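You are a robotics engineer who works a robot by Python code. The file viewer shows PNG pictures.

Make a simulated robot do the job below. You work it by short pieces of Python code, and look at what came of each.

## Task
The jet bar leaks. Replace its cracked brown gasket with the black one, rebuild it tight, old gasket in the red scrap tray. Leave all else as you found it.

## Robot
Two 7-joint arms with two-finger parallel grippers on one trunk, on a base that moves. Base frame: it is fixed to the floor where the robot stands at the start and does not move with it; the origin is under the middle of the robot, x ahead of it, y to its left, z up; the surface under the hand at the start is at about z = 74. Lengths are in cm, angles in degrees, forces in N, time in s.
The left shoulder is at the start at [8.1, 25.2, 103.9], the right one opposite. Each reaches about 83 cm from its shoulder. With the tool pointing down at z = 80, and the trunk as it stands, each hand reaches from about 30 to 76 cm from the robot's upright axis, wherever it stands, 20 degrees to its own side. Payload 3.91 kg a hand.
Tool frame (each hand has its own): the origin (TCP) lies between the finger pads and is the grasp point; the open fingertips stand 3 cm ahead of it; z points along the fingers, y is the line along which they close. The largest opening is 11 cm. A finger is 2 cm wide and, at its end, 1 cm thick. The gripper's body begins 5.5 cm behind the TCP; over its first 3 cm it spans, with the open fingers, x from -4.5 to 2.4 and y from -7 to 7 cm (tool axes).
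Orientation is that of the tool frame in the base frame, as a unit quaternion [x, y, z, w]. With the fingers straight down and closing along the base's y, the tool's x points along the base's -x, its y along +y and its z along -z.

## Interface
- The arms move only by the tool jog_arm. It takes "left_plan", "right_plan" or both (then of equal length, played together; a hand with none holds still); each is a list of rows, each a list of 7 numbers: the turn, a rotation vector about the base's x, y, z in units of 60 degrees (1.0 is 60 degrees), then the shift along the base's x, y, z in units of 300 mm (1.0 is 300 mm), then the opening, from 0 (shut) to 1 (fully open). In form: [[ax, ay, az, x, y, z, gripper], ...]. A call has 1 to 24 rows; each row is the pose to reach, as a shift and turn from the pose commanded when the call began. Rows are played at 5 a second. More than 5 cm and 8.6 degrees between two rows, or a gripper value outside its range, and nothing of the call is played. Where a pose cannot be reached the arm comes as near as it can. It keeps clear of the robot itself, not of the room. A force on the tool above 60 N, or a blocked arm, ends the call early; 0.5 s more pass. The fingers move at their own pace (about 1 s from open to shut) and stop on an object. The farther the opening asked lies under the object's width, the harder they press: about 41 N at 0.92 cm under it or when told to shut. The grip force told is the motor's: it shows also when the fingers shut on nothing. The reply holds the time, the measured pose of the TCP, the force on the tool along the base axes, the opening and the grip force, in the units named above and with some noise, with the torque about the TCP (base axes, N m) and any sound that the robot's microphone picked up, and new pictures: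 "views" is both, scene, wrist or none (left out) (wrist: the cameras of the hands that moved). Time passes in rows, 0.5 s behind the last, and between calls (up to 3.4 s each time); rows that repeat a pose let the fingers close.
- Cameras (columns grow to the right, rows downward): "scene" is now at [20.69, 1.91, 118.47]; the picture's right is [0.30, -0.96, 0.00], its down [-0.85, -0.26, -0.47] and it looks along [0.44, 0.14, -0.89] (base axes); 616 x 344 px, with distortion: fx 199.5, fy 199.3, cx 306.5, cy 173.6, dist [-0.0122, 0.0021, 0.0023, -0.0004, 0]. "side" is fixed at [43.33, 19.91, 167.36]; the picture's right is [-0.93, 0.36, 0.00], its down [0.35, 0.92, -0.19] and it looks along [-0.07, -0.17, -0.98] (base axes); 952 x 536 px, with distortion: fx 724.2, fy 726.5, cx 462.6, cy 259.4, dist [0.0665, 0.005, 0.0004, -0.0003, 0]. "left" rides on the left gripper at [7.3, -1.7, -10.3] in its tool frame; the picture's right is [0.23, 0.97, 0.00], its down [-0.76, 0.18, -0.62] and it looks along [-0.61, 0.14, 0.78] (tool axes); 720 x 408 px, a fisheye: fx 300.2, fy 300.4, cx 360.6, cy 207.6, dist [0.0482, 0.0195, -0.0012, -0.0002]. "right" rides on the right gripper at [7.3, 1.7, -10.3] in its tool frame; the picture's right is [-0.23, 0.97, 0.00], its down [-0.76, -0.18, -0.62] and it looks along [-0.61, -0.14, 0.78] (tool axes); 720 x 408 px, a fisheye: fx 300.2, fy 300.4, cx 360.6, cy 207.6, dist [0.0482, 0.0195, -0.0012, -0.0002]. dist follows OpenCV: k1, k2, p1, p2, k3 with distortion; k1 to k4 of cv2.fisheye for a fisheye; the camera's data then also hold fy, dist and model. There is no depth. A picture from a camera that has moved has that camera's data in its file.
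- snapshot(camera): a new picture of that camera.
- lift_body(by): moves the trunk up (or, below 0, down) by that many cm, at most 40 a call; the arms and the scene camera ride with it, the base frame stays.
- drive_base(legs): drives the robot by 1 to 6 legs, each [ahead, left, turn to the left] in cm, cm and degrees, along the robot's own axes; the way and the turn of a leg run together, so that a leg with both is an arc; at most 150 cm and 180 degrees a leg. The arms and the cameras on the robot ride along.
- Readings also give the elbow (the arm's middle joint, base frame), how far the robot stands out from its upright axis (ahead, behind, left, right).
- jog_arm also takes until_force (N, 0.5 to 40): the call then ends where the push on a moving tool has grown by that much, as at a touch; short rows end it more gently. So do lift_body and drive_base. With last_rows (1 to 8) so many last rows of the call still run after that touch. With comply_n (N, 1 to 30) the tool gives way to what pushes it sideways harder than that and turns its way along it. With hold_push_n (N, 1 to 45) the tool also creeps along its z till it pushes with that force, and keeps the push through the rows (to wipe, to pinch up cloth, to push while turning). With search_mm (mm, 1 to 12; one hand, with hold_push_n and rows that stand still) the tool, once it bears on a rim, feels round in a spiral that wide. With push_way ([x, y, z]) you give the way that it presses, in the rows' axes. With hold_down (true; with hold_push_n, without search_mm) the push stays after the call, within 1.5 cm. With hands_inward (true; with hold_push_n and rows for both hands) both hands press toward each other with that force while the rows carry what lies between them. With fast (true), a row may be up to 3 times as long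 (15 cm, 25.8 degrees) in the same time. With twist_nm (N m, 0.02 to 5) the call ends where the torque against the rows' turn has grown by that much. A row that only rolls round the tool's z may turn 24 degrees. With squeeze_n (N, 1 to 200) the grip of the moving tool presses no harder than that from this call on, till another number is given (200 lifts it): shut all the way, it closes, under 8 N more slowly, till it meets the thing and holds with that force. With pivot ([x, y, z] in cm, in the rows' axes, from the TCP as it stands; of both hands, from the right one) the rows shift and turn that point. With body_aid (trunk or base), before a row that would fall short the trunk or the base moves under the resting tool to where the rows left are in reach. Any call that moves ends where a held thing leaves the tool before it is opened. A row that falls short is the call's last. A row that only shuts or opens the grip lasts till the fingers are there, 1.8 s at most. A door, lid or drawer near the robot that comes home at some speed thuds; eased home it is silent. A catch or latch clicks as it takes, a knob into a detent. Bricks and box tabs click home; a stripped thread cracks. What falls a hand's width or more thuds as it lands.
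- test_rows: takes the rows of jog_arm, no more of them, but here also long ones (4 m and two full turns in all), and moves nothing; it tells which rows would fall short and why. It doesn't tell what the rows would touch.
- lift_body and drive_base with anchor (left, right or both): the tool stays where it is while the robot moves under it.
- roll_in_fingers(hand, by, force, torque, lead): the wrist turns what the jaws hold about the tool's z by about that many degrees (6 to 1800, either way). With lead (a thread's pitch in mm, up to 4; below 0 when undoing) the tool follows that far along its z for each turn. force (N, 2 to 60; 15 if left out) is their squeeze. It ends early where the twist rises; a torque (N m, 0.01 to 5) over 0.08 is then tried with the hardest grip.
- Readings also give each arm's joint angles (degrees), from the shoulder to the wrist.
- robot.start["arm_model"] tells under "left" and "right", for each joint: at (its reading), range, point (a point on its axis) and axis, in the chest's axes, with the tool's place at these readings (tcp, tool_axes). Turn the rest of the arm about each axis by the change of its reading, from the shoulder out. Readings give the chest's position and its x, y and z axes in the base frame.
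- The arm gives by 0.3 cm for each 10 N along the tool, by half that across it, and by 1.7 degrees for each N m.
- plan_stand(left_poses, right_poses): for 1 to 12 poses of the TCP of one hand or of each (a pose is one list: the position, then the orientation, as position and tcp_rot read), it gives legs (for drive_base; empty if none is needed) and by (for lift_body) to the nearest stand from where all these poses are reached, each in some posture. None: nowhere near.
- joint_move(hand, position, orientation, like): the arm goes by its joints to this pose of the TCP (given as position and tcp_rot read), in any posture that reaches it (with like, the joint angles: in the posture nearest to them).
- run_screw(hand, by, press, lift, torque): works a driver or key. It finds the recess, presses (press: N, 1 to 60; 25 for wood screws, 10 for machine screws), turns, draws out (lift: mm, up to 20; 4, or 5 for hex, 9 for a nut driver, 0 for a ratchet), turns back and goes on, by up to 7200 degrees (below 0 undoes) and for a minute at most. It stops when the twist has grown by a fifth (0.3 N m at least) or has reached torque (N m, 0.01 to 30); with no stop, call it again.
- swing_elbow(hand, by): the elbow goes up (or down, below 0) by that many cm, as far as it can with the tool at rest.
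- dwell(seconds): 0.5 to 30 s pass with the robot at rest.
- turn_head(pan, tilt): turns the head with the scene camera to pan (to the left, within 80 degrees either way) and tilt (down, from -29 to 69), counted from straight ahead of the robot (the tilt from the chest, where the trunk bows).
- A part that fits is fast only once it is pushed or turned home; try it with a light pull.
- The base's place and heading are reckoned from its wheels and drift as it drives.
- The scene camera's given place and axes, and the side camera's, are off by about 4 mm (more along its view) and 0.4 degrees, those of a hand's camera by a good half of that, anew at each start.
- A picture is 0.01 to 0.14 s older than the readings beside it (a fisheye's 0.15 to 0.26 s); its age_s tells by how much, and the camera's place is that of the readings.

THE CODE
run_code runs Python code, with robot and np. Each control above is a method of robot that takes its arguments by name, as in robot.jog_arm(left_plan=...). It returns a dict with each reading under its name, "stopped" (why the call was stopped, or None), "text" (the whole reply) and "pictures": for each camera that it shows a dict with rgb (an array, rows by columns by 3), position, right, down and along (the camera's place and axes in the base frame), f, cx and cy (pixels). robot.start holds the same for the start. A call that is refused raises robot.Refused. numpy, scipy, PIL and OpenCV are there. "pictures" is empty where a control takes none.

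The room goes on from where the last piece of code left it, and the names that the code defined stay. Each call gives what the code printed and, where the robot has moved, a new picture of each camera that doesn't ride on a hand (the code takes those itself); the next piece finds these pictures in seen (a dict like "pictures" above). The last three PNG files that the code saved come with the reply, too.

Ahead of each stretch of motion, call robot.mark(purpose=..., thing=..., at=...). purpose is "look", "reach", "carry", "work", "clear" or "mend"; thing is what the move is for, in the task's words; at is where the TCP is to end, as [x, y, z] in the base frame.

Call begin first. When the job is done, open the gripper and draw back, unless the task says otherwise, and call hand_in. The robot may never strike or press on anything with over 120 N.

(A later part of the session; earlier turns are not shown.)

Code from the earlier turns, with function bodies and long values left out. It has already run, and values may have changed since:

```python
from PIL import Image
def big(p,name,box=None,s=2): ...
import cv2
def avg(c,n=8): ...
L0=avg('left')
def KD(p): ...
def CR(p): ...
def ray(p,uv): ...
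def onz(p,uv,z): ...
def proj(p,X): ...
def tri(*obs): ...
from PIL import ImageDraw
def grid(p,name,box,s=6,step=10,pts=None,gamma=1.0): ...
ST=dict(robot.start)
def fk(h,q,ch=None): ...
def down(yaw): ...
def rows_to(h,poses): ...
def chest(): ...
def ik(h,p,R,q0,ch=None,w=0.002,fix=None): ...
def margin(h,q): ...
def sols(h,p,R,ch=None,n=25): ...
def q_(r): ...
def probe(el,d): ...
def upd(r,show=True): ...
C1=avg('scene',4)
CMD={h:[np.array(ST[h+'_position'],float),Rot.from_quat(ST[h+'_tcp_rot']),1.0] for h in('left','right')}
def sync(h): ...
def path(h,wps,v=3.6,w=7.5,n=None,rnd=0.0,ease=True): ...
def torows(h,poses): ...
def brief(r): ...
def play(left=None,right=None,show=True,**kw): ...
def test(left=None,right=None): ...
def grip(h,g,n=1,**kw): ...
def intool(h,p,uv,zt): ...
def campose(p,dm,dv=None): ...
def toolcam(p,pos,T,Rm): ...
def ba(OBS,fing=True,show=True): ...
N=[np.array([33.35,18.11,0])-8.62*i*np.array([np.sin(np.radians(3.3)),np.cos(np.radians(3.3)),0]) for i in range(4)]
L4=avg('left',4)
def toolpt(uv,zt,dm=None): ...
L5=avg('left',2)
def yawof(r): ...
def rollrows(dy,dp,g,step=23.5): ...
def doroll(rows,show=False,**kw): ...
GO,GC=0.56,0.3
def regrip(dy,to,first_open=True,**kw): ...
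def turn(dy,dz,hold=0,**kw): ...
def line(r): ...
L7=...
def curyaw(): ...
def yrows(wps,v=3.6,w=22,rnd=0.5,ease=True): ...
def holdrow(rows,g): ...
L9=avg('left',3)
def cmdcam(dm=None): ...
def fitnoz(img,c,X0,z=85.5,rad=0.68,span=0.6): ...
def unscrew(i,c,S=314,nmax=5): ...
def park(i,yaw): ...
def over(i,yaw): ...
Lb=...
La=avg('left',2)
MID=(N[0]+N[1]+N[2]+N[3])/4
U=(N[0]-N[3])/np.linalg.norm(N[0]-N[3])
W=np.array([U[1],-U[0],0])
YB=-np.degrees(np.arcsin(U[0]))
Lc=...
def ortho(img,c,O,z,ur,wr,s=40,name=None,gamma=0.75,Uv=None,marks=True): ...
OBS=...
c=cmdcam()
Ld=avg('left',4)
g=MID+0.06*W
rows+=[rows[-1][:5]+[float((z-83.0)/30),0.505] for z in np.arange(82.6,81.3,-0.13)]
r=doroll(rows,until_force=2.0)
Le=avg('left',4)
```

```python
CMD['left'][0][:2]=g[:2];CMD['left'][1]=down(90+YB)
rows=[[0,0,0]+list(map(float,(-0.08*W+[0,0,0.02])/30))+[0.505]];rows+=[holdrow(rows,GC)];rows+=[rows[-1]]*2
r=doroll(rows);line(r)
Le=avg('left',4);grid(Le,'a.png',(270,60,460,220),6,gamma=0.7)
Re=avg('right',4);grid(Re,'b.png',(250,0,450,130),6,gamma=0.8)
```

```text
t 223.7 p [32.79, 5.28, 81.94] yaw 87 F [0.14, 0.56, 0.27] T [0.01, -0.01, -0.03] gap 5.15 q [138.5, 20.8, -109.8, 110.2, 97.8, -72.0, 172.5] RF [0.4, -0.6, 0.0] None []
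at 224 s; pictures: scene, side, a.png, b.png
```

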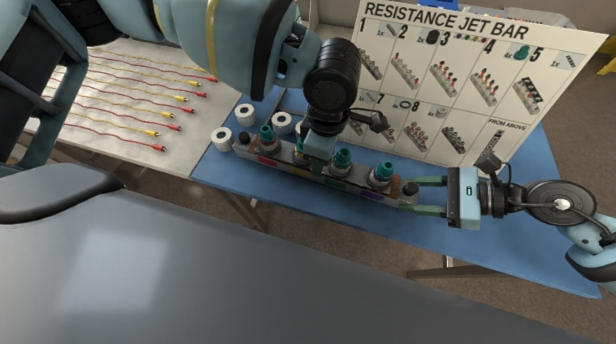

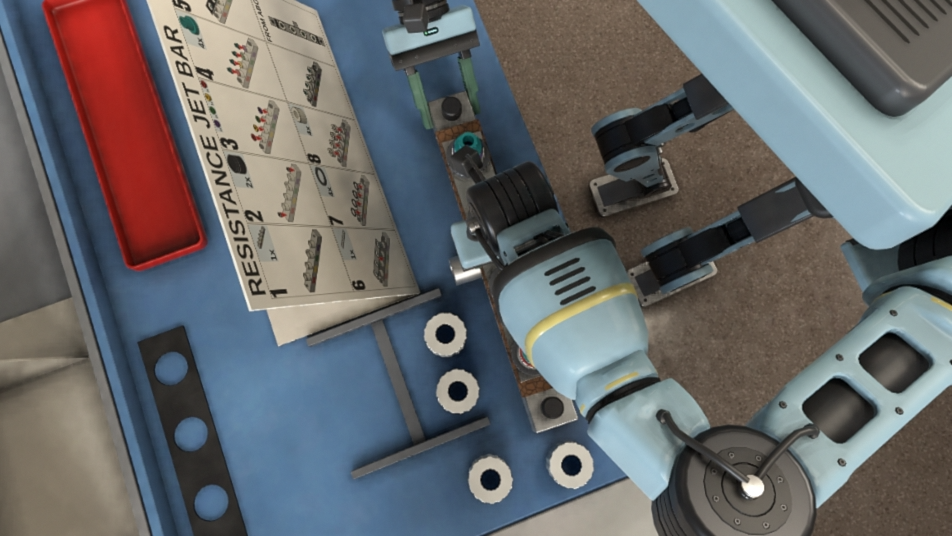

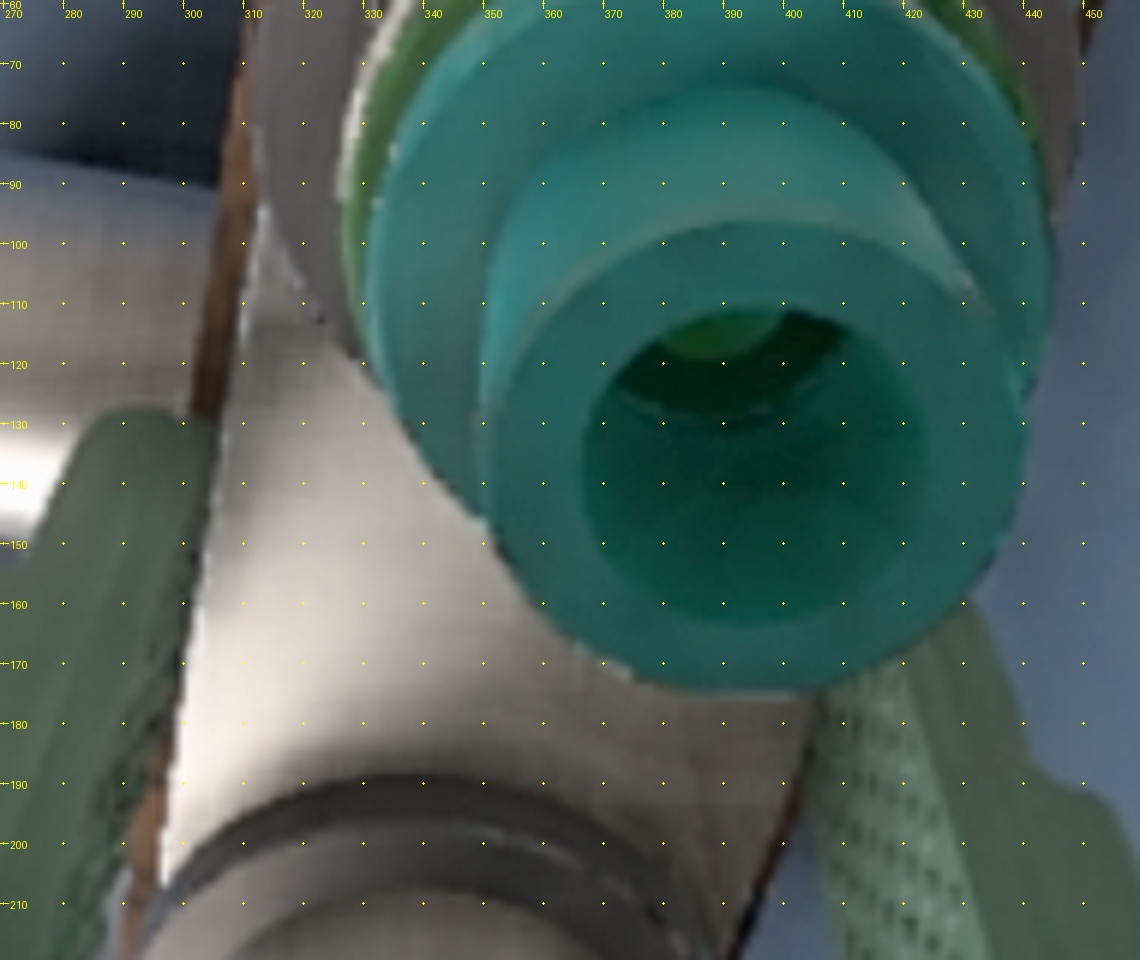

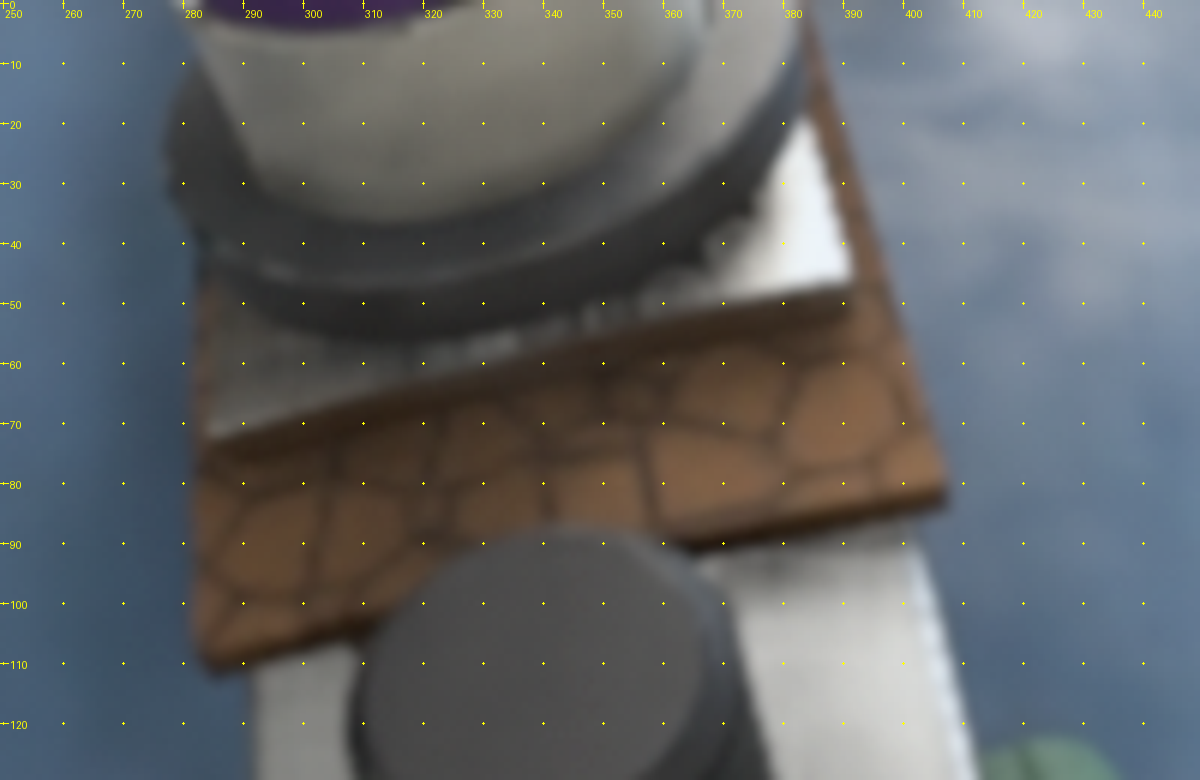

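```python
PLATE_GRIP=(np.array(ST['left_position']),CMD['left'][0].copy(),Le)
robot.mark(purpose='carry',thing='clamp plate with its four rings',at=[54,20,78.3])
rows=[[0,0,0,0,0,z/30,GC] for z in (0.1,0.25,0.45,0.7,1.0,1.3,1.3,1.3)]
r=doroll(rows,until_force=12);line(r)
Lf=avg('left',4);grid(Lf,'a.png',(270,0,470,260),5,gamma=0.7)
Rf=avg('right',4);grid(Rf,'b.png',(250,0,450,130),6,gamma=0.8)
Cf=avg('scene',4);grid(Cf,'c.png',(220,110,430,220),7,gamma=0.8)
```

```text
t 225.5 p [32.62, 5.31, 83.17] yaw 87 F [0.28, 0.18, -4.59] T [0.01, -0.02, -0.01] gap 5.15 q [140.6, 20.8, -109.9, 110.5, 100.0, -72.1, 172.0] RF [-1.2, -0.4, 0.5] None []
at 226 s; pictures: scene, side, a.png, b.png, c.png
```

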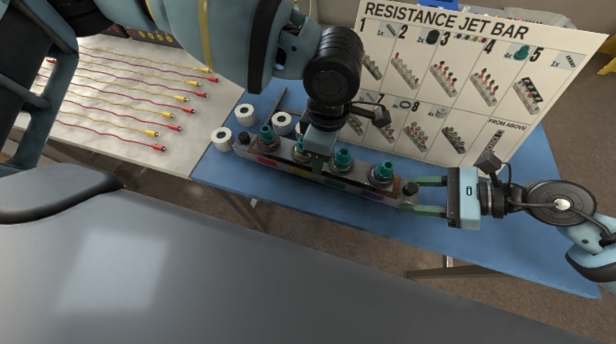

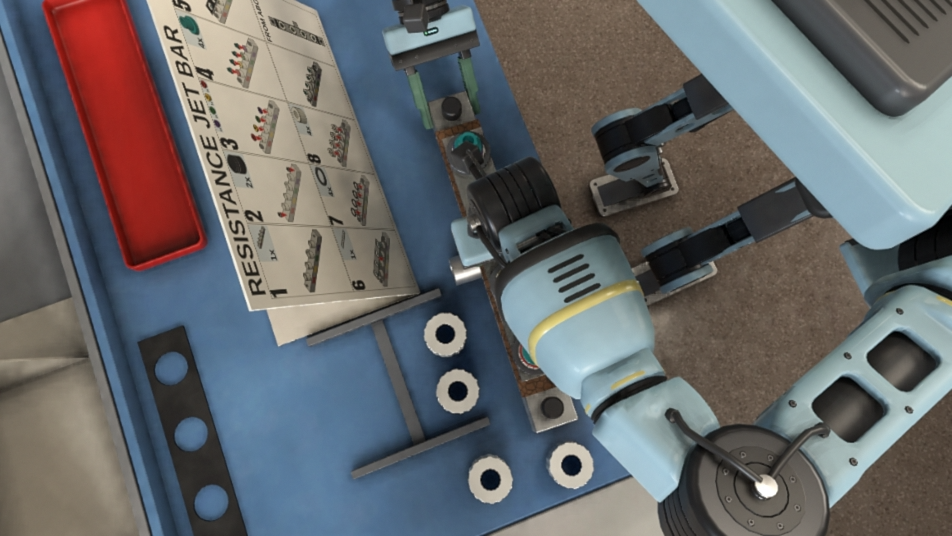

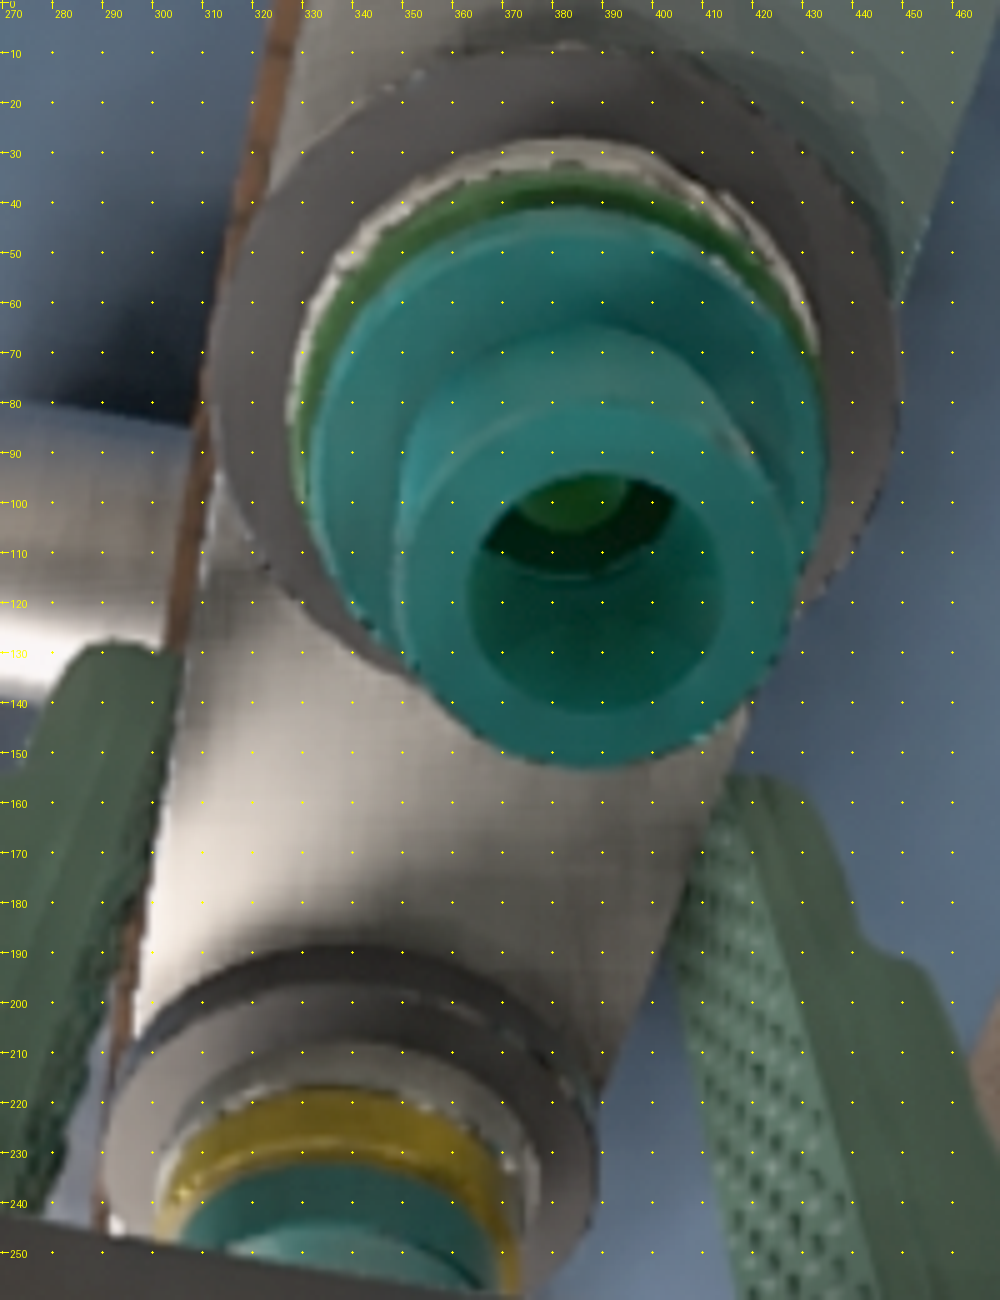

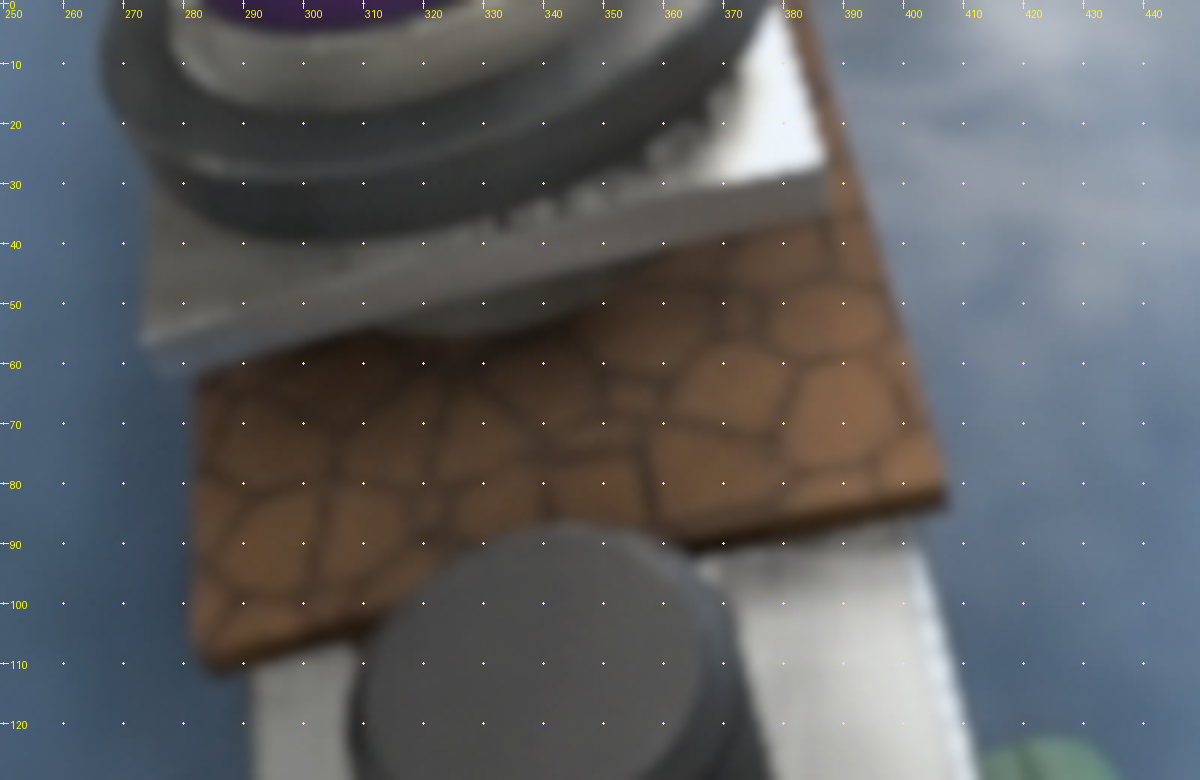

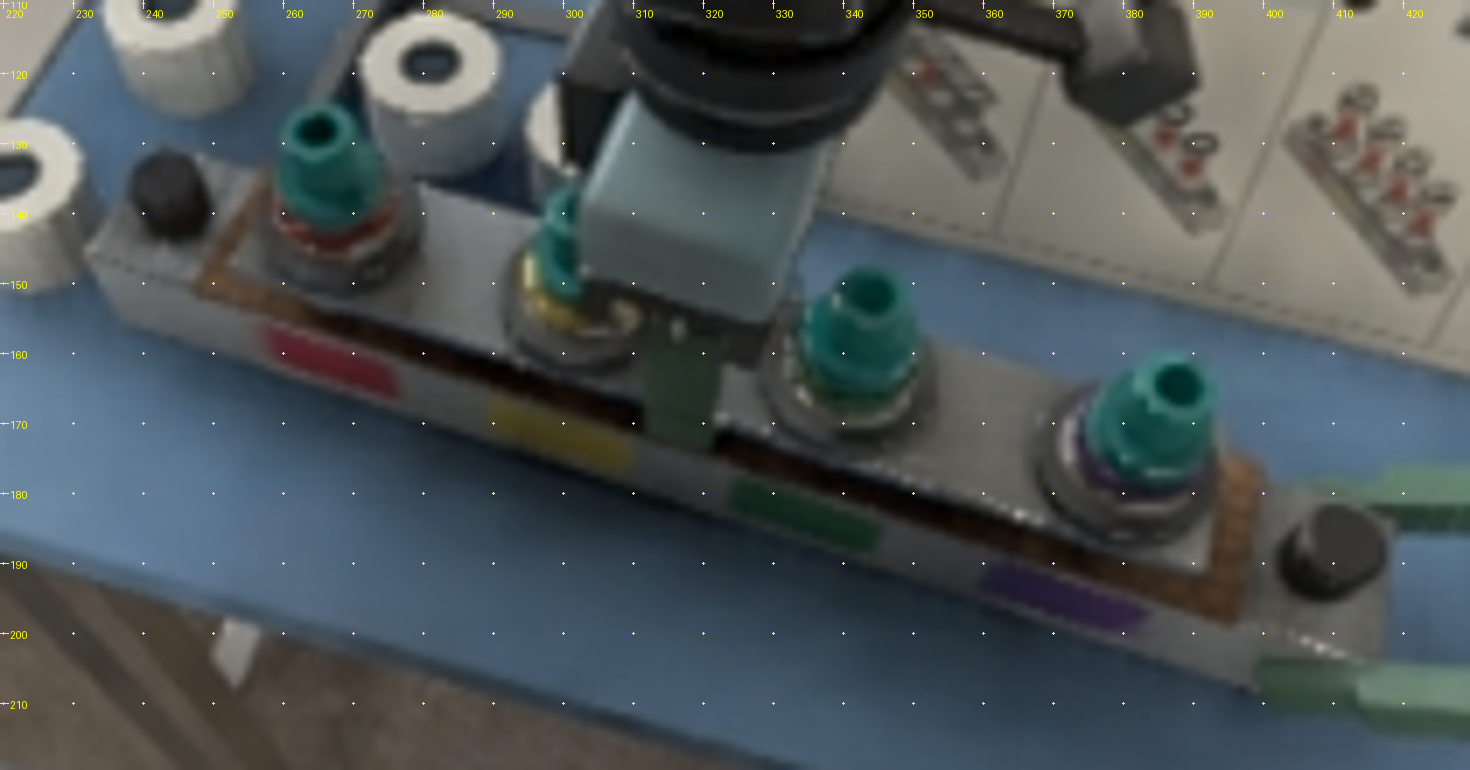

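```python
rows=[[0,0,0,0,0,z/30,GC] for z in np.r_[0.3,0.7,np.arange(1.2,6.8,0.5),7.0]]
r=doroll(rows,until_force=5);line(r)
Lg=avg('left',6);grid(Lg,'a.png',(270,0,470,260),6,gamma=0.7)
Cg=avg('scene',4);grid(Cg,'c.png',(220,90,440,220),7,gamma=0.8)
```

```text
t 229.0 p [32.66, 5.31, 90.02] yaw 87 F [0.0, -0.6, -4.7] T [0.03, 0.0, 0.0] gap 5.15 q [147.1, 22.0, -104.7, 109.4, 108.3, -78.1, 169.4] RF [-0.6, 0.4, -0.3] None []
at 229 s; pictures: scene, side, a.png, c.png
```

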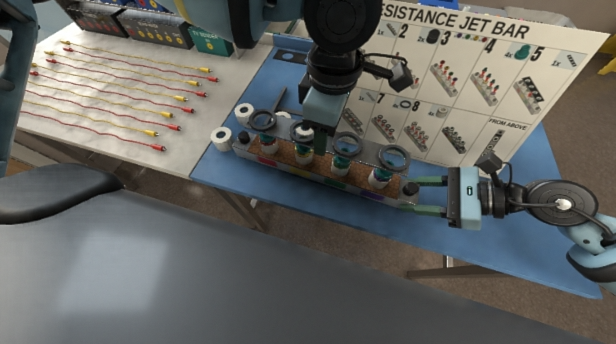

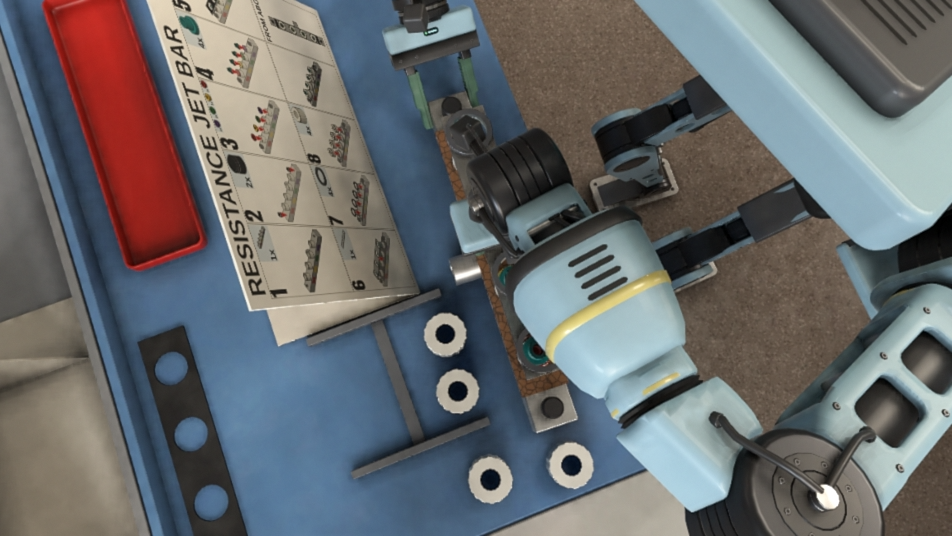

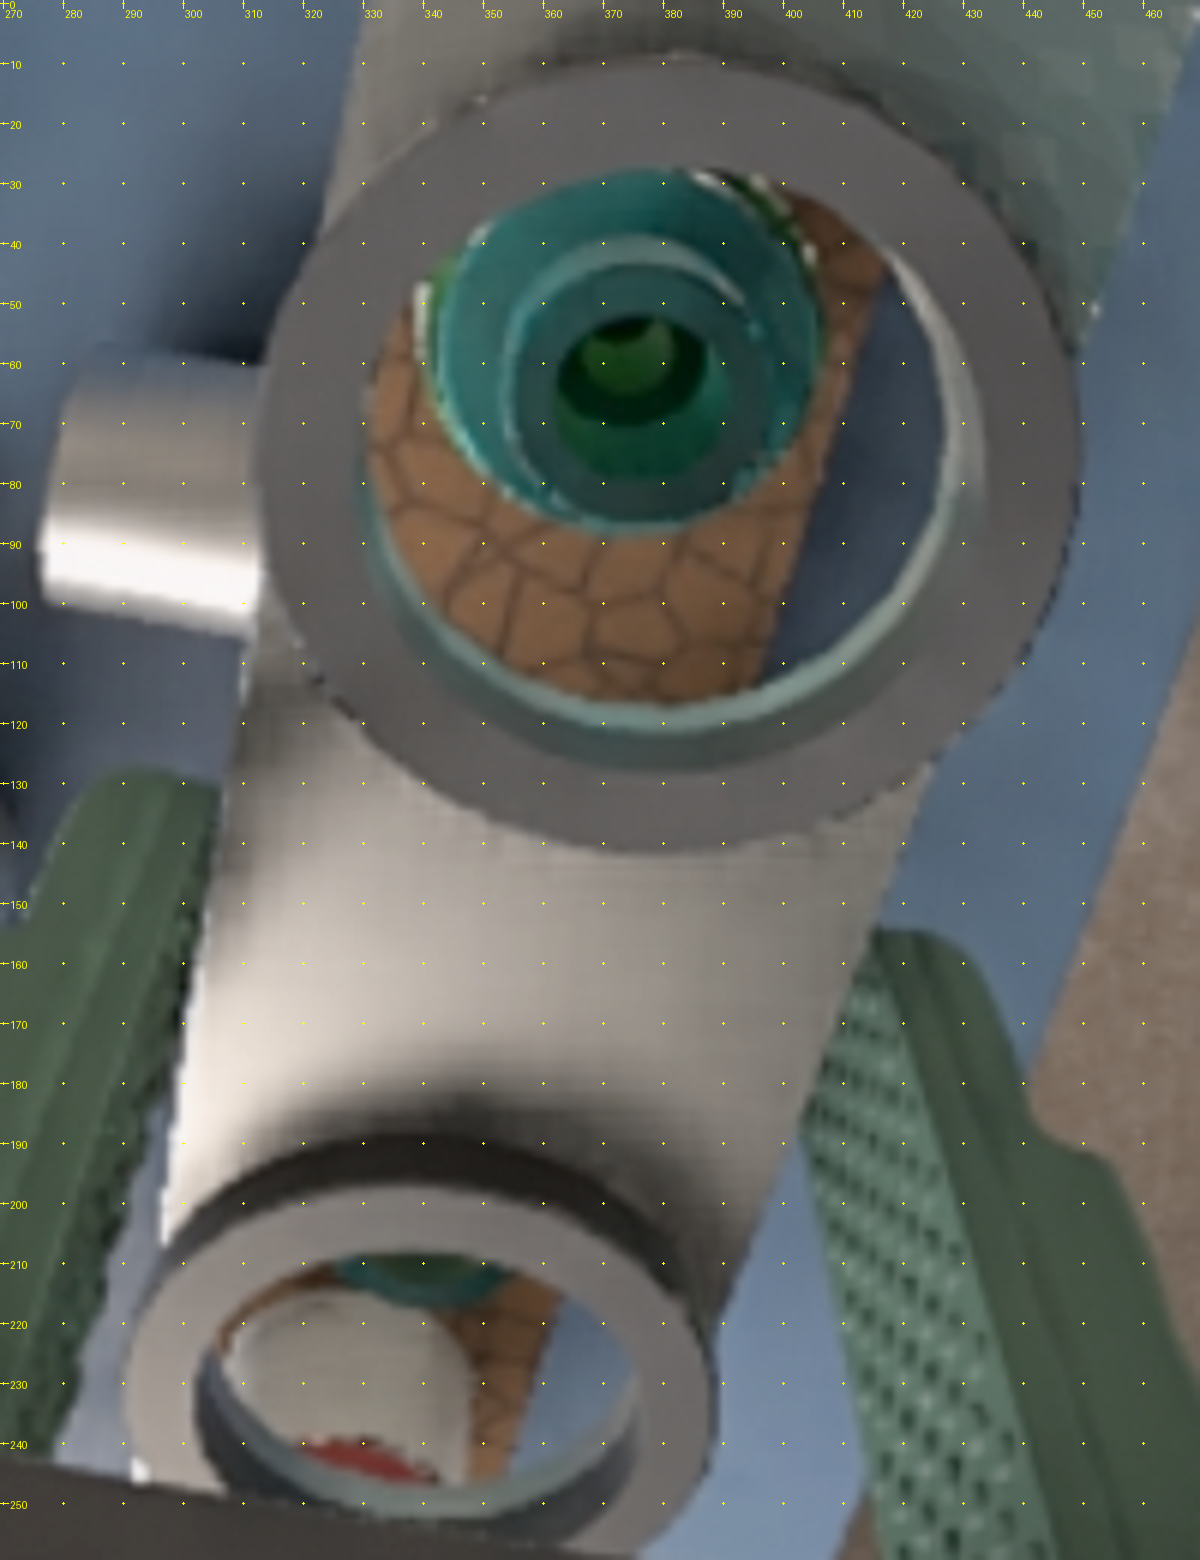

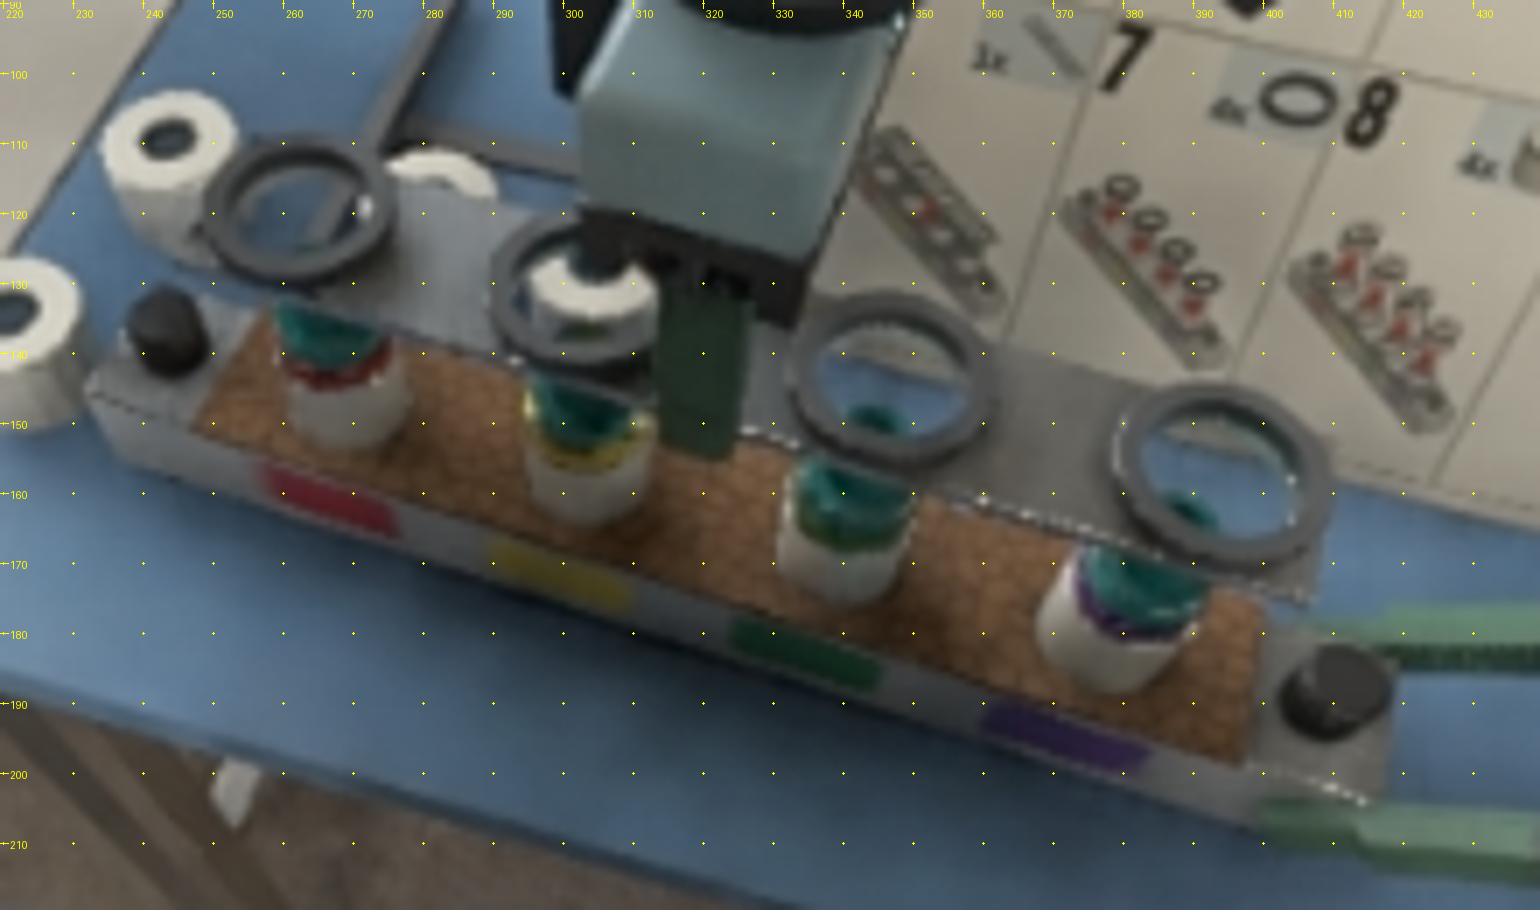

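```python
PLATE_UP=(CMD['left'][0].copy(),np.array(ST['left_position']),Lg)
print(onz(L0,[(109,199),(100,152),(152,183)],74))
def smoothrows(wps,v=2.5,w=6,rnd=1.2,ramp=3):
    p0=CMD['left'][0];y0=curyaw()
    A=[np.r_[p0,y0,CMD['left'][2]]]
    for p,y,g in wps:
        l=A[-1];A.append(np.r_[l[:3] if p is None else p,l[3] if y is None else y,l[4] if g is None else g])
    A=np.array(A);d=np.diff(A,axis=0)
    T=np.r_[0,np.cumsum(np.maximum(np.maximum(np.linalg.norm(d[:,:3],axis=1)/v,abs(d[:,3])/w),1e-3))]
    n=int(np.ceil(T[-1]+ramp));k=np.arange(n);wt=np.minimum(1,np.minimum(k+1,n-k)/(ramp+1))
    s=np.cumsum(wt)/wt.sum()*T[-1];rows=[]
    for t in s:
        dd=max(0,min(rnd,t,T[-1]-t));ts=np.linspace(t-dd,t+dd,9)
        a=np.array([np.interp(ts,T,A[:,k]).mean() for k in range(5)])
        rows.append([0,0,float((a[3]-y0)/60)]+[float(x) for x in (a[:3]-p0)/30]+[float(np.clip(a[4],0,1))])
    return rows
rows=smoothrows([([39,20,90.6],None,None),([50,24.5,87],None,None),([54.4,23.8,81],None,None),([54.3,20.6,79.0],None,None)])
print(len(rows),robot.test_rows(left_plan=rows)['text'])
r=doroll(rows);line(r)
Lh=avg('left',3);big(Lh,'a.png')
```

```text
[[63.38 -5.07 74.  ]
 [55.   -4.02 74.  ]
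 [58.58  4.04 74.  ]]
19 every row is in reach
t 233.2 p [54.29, 20.77, 79.09] yaw 87 F [0.4, 0.2, -5.4] T [0.03, 0.03, 0.01] gap 5.15 q [127.8, 23.0, -109.0, 59.7, 101.9, -76.7, 121.4] RF [-1.4, 0.5, 1.1] None []
at 233 s; pictures: scene, side, a.png
```

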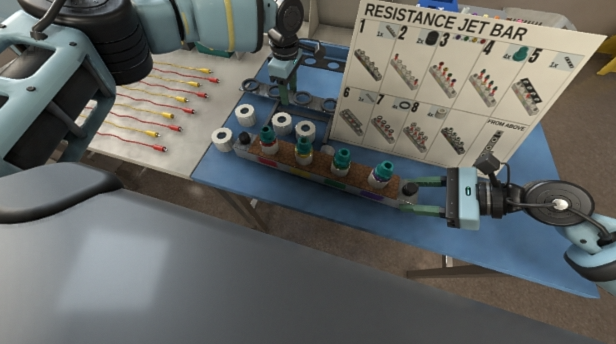

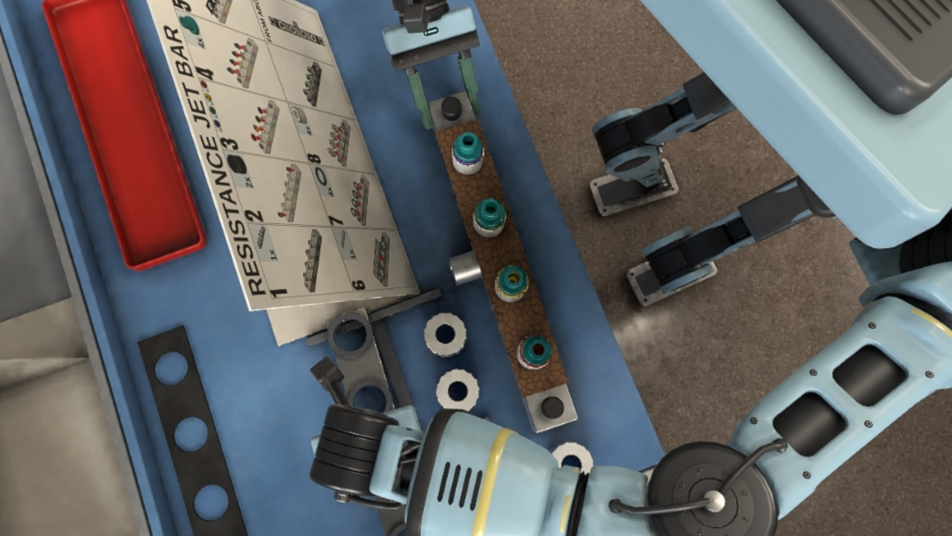

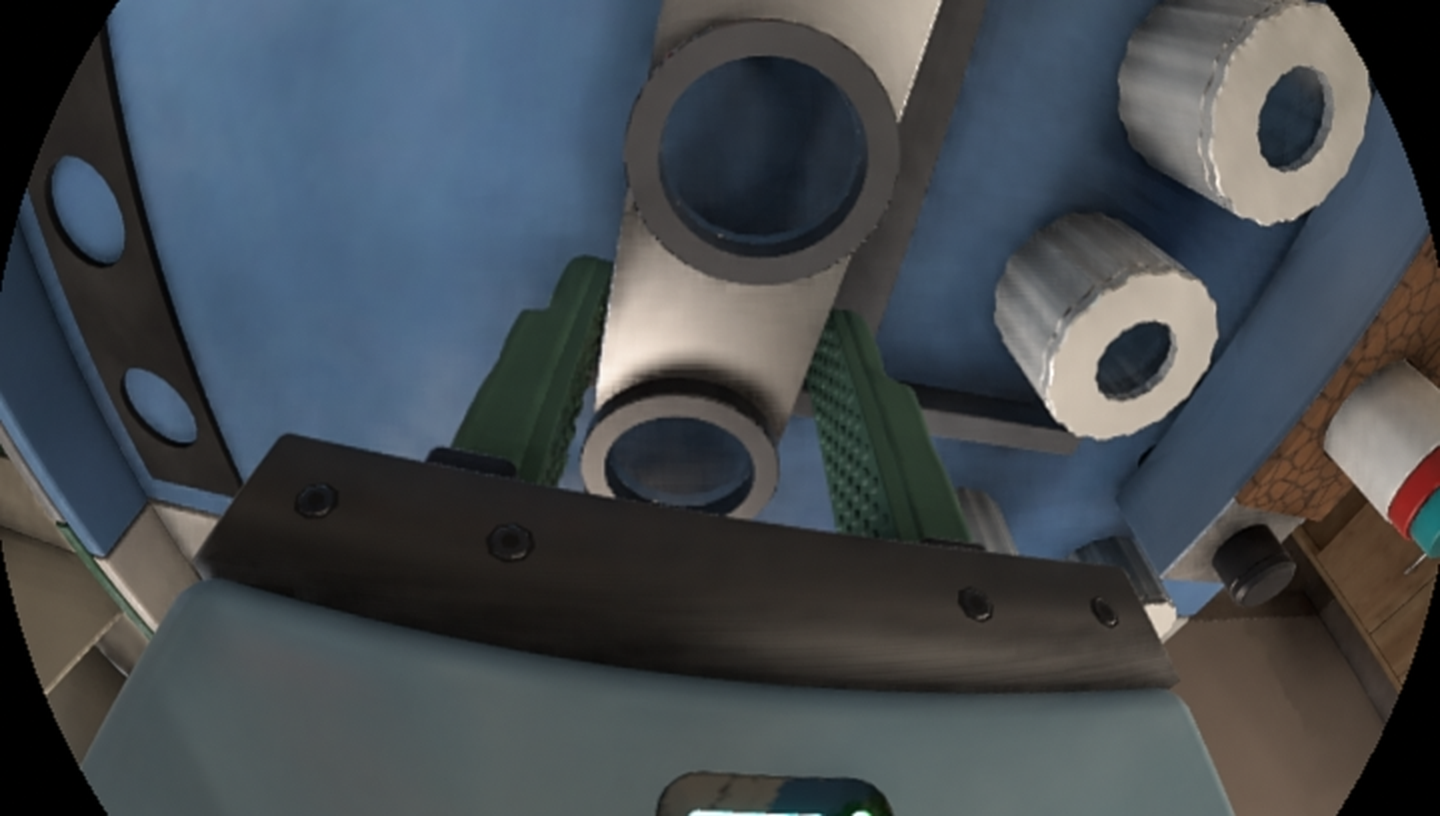

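```python
rows=[[0,0,0,0,max(-0.6,-0.2*(k+1))/30,-0.15*(k+1)/30,GC] for k in range(12)]
r=doroll(rows,until_force=4.0);line(r)
Li=avg('left',3);grid(Li,'a.png',(270,0,470,260),4,gamma=0.7)
grid(avg('side',2),'b.png',(290,280,450,420),7)
```

```text
t=235.1 stopped=stopped in row 7 (left hand): the force on the tool changed by as much as was asked; the commanded pose now lies on the row's line, as far along as the tool got
left p=[54.33, 20.11, 78.52] yaw=86.5 z=[0.003, 0.003, -1.0] F=[0.0, 0.0, -2.8] T=[0.02, -0.05, 0.04] gap=5.15 grip=41.1 q=[127.0, 22.1, -108.7, 59.1, 101.4, -76.4, 121.8]
right p=[31.45, -16.57, 78.0] yaw=-93.2 z=[0.045, 0.819, -0.572] F=[-0.3, 0.1, 0.0] T=[0.06, -0.06, 0.04] gap=5.39 grip=41.0 q=[82.7, 64.5, -67.7, 118.2, -68.6, 43.9, -56.6]
left joints allow a turn about the tool's z of: [290.0, -50.0]
stopped in row 7 (left hand): the force on the tool changed by as much as was asked; the commanded pose now lies on the row's line, as far along as the tool got
t 235.1 p [54.33, 20.11, 78.52] yaw 87 F [0.0, 0.0, -2.8] T [0.02, -0.05, 0.04] gap 5.15 q [127.0, 22.1, -108.7, 59.1, 101.4, -76.4, 121.8] RF [-0.3, 0.1, 0.0] stopped in row 7 (left hand): the force on the tool changed by as much as was asked; the commanded pose now lies on the row's line, as far along as the tool got []
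at 235 s; pictures: scene, side, a.png, b.png
```

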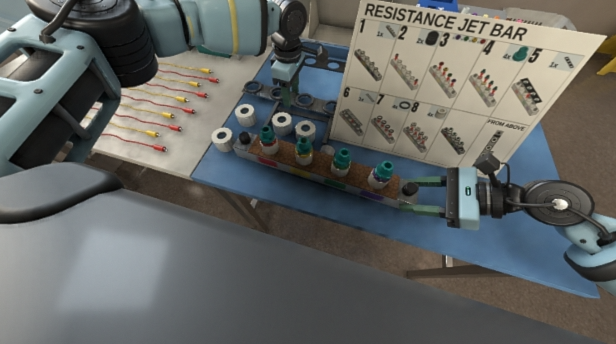

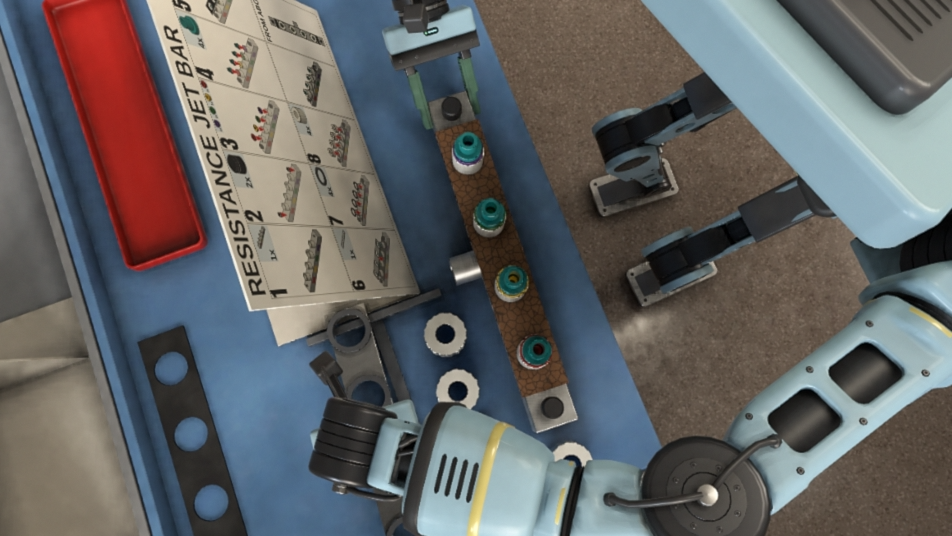

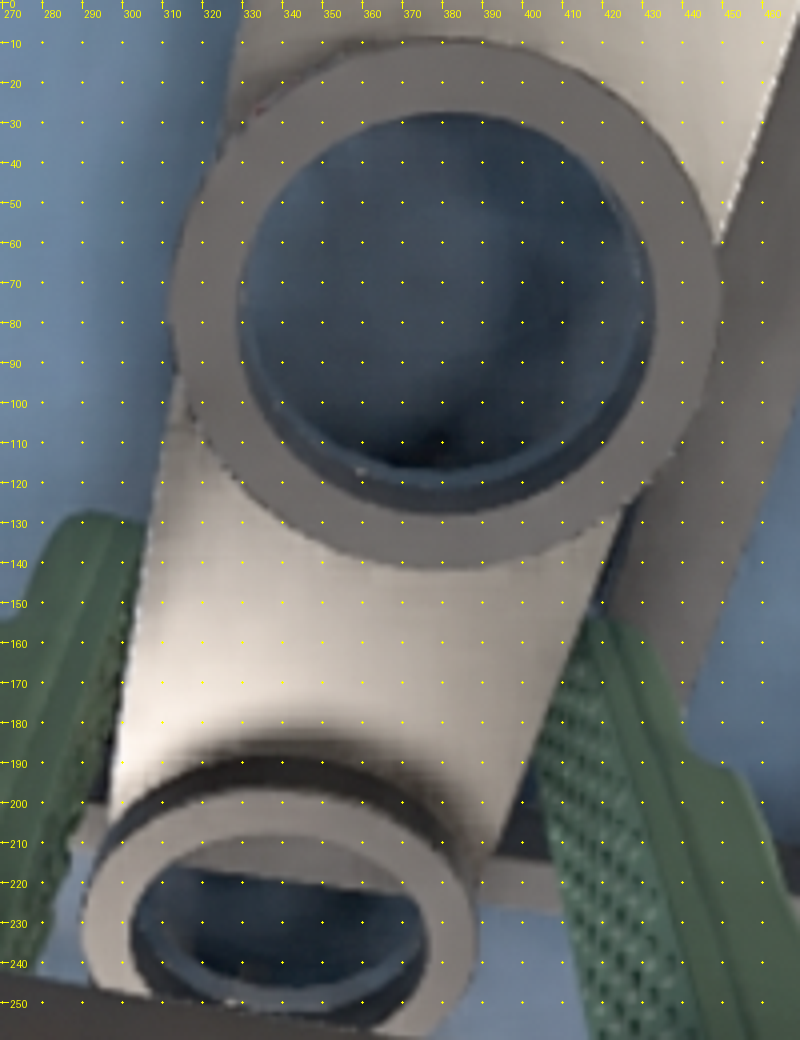

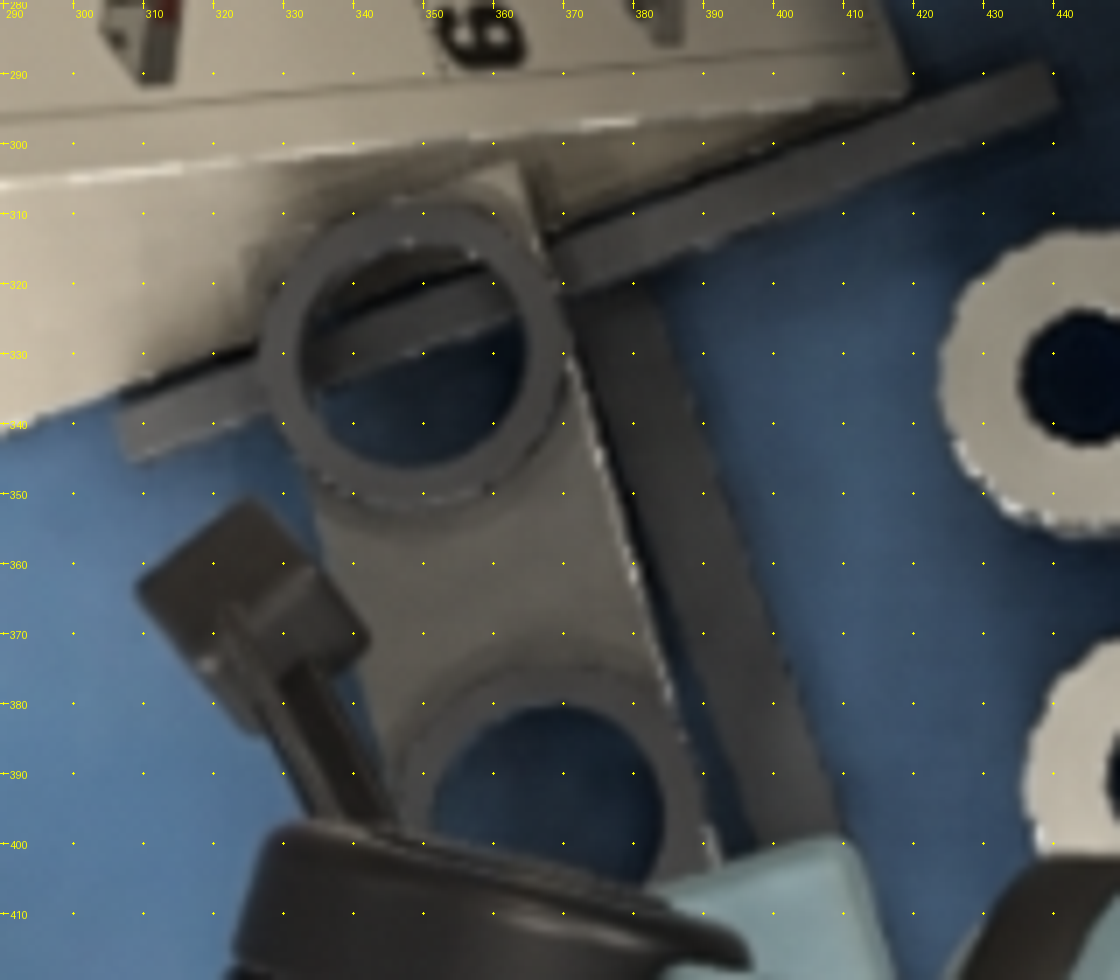

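```python
CMD['left'][1]=down(90+YB)
r=doroll([[0,0,0,0,0,-0.08/30,GC]]);line(r)
PLATE_REST=np.array(r['left_position'])
robot.mark(purpose='clear',thing='clamp plate',at=[54.3,20.1,88])
r=doroll([[0,0,0,0,0,0,0.6]]);line(r)
Lj=avg('left',3);grid(Lj,'a.png',(270,0,470,260),4,gamma=0.7)
grid(C1,'b.png',(180,170,600,330),4,gamma=0.6)
for z in(0,5,30,60): print(z,onz(C1,[(408,274),(495,268),(445,270),(446,256),(262,228),(254,202)],z).round(0).tolist())
big(Lb,'c.png',(440,0,720,408),3)
```

```text
t 235.5 p [54.18, 20.09, 78.47] yaw 87 F [-0.4, -0.7, -2.1] T [0.02, -0.07, -0.02] gap 5.15 q [127.0, 22.3, -108.7, 59.4, 101.3, -76.4, 122.0] RF [-0.3, 0.4, -0.5] None []
t 236.1 p [54.16, 20.02, 78.33] yaw 86 F [0.23, 0.06, -1.0] T [0.0, 0.01, 0.01] gap 6.57 q [126.9, 22.2, -108.7, 59.3, 101.3, -76.3, 121.9] RF [0.7, -0.4, -0.1] None []
0 [[26.0, -49.0, -0.0], [43.0, -94.0, 0.0], [34.0, -68.0, 0.0], [42.0, -69.0, 0.0], [26.0, 35.0, 0.0], [39.0, 46.0, 0.0]]
5 [[26.0, -47.0, 5.0], [42.0, -90.0, 5.0], [33.0, -65.0, 5.0], [40.0, -66.0, 5.0], [25.0, 33.0, 5.0], [38.0, 44.0, 5.0]]
30 [[22.0, -36.0, 30.0], [34.0, -70.0, 30.0], [28.0, -51.0, 30.0], [33.0, -51.0, 30.0], [22.0, 26.0, 30.0], [32.0, 35.0, 30.0]]
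60 [[17.0, -23.0, 60.0], [26.0, -46.0, 60.0], [21.0, -33.0, 60.0], [25.0, -33.0, 60.0], [17.0, 18.0, 60.0], [24.0, 23.0, 60.0]]
at 236 s; pictures: scene, side, a.png, b.png, c.png
```

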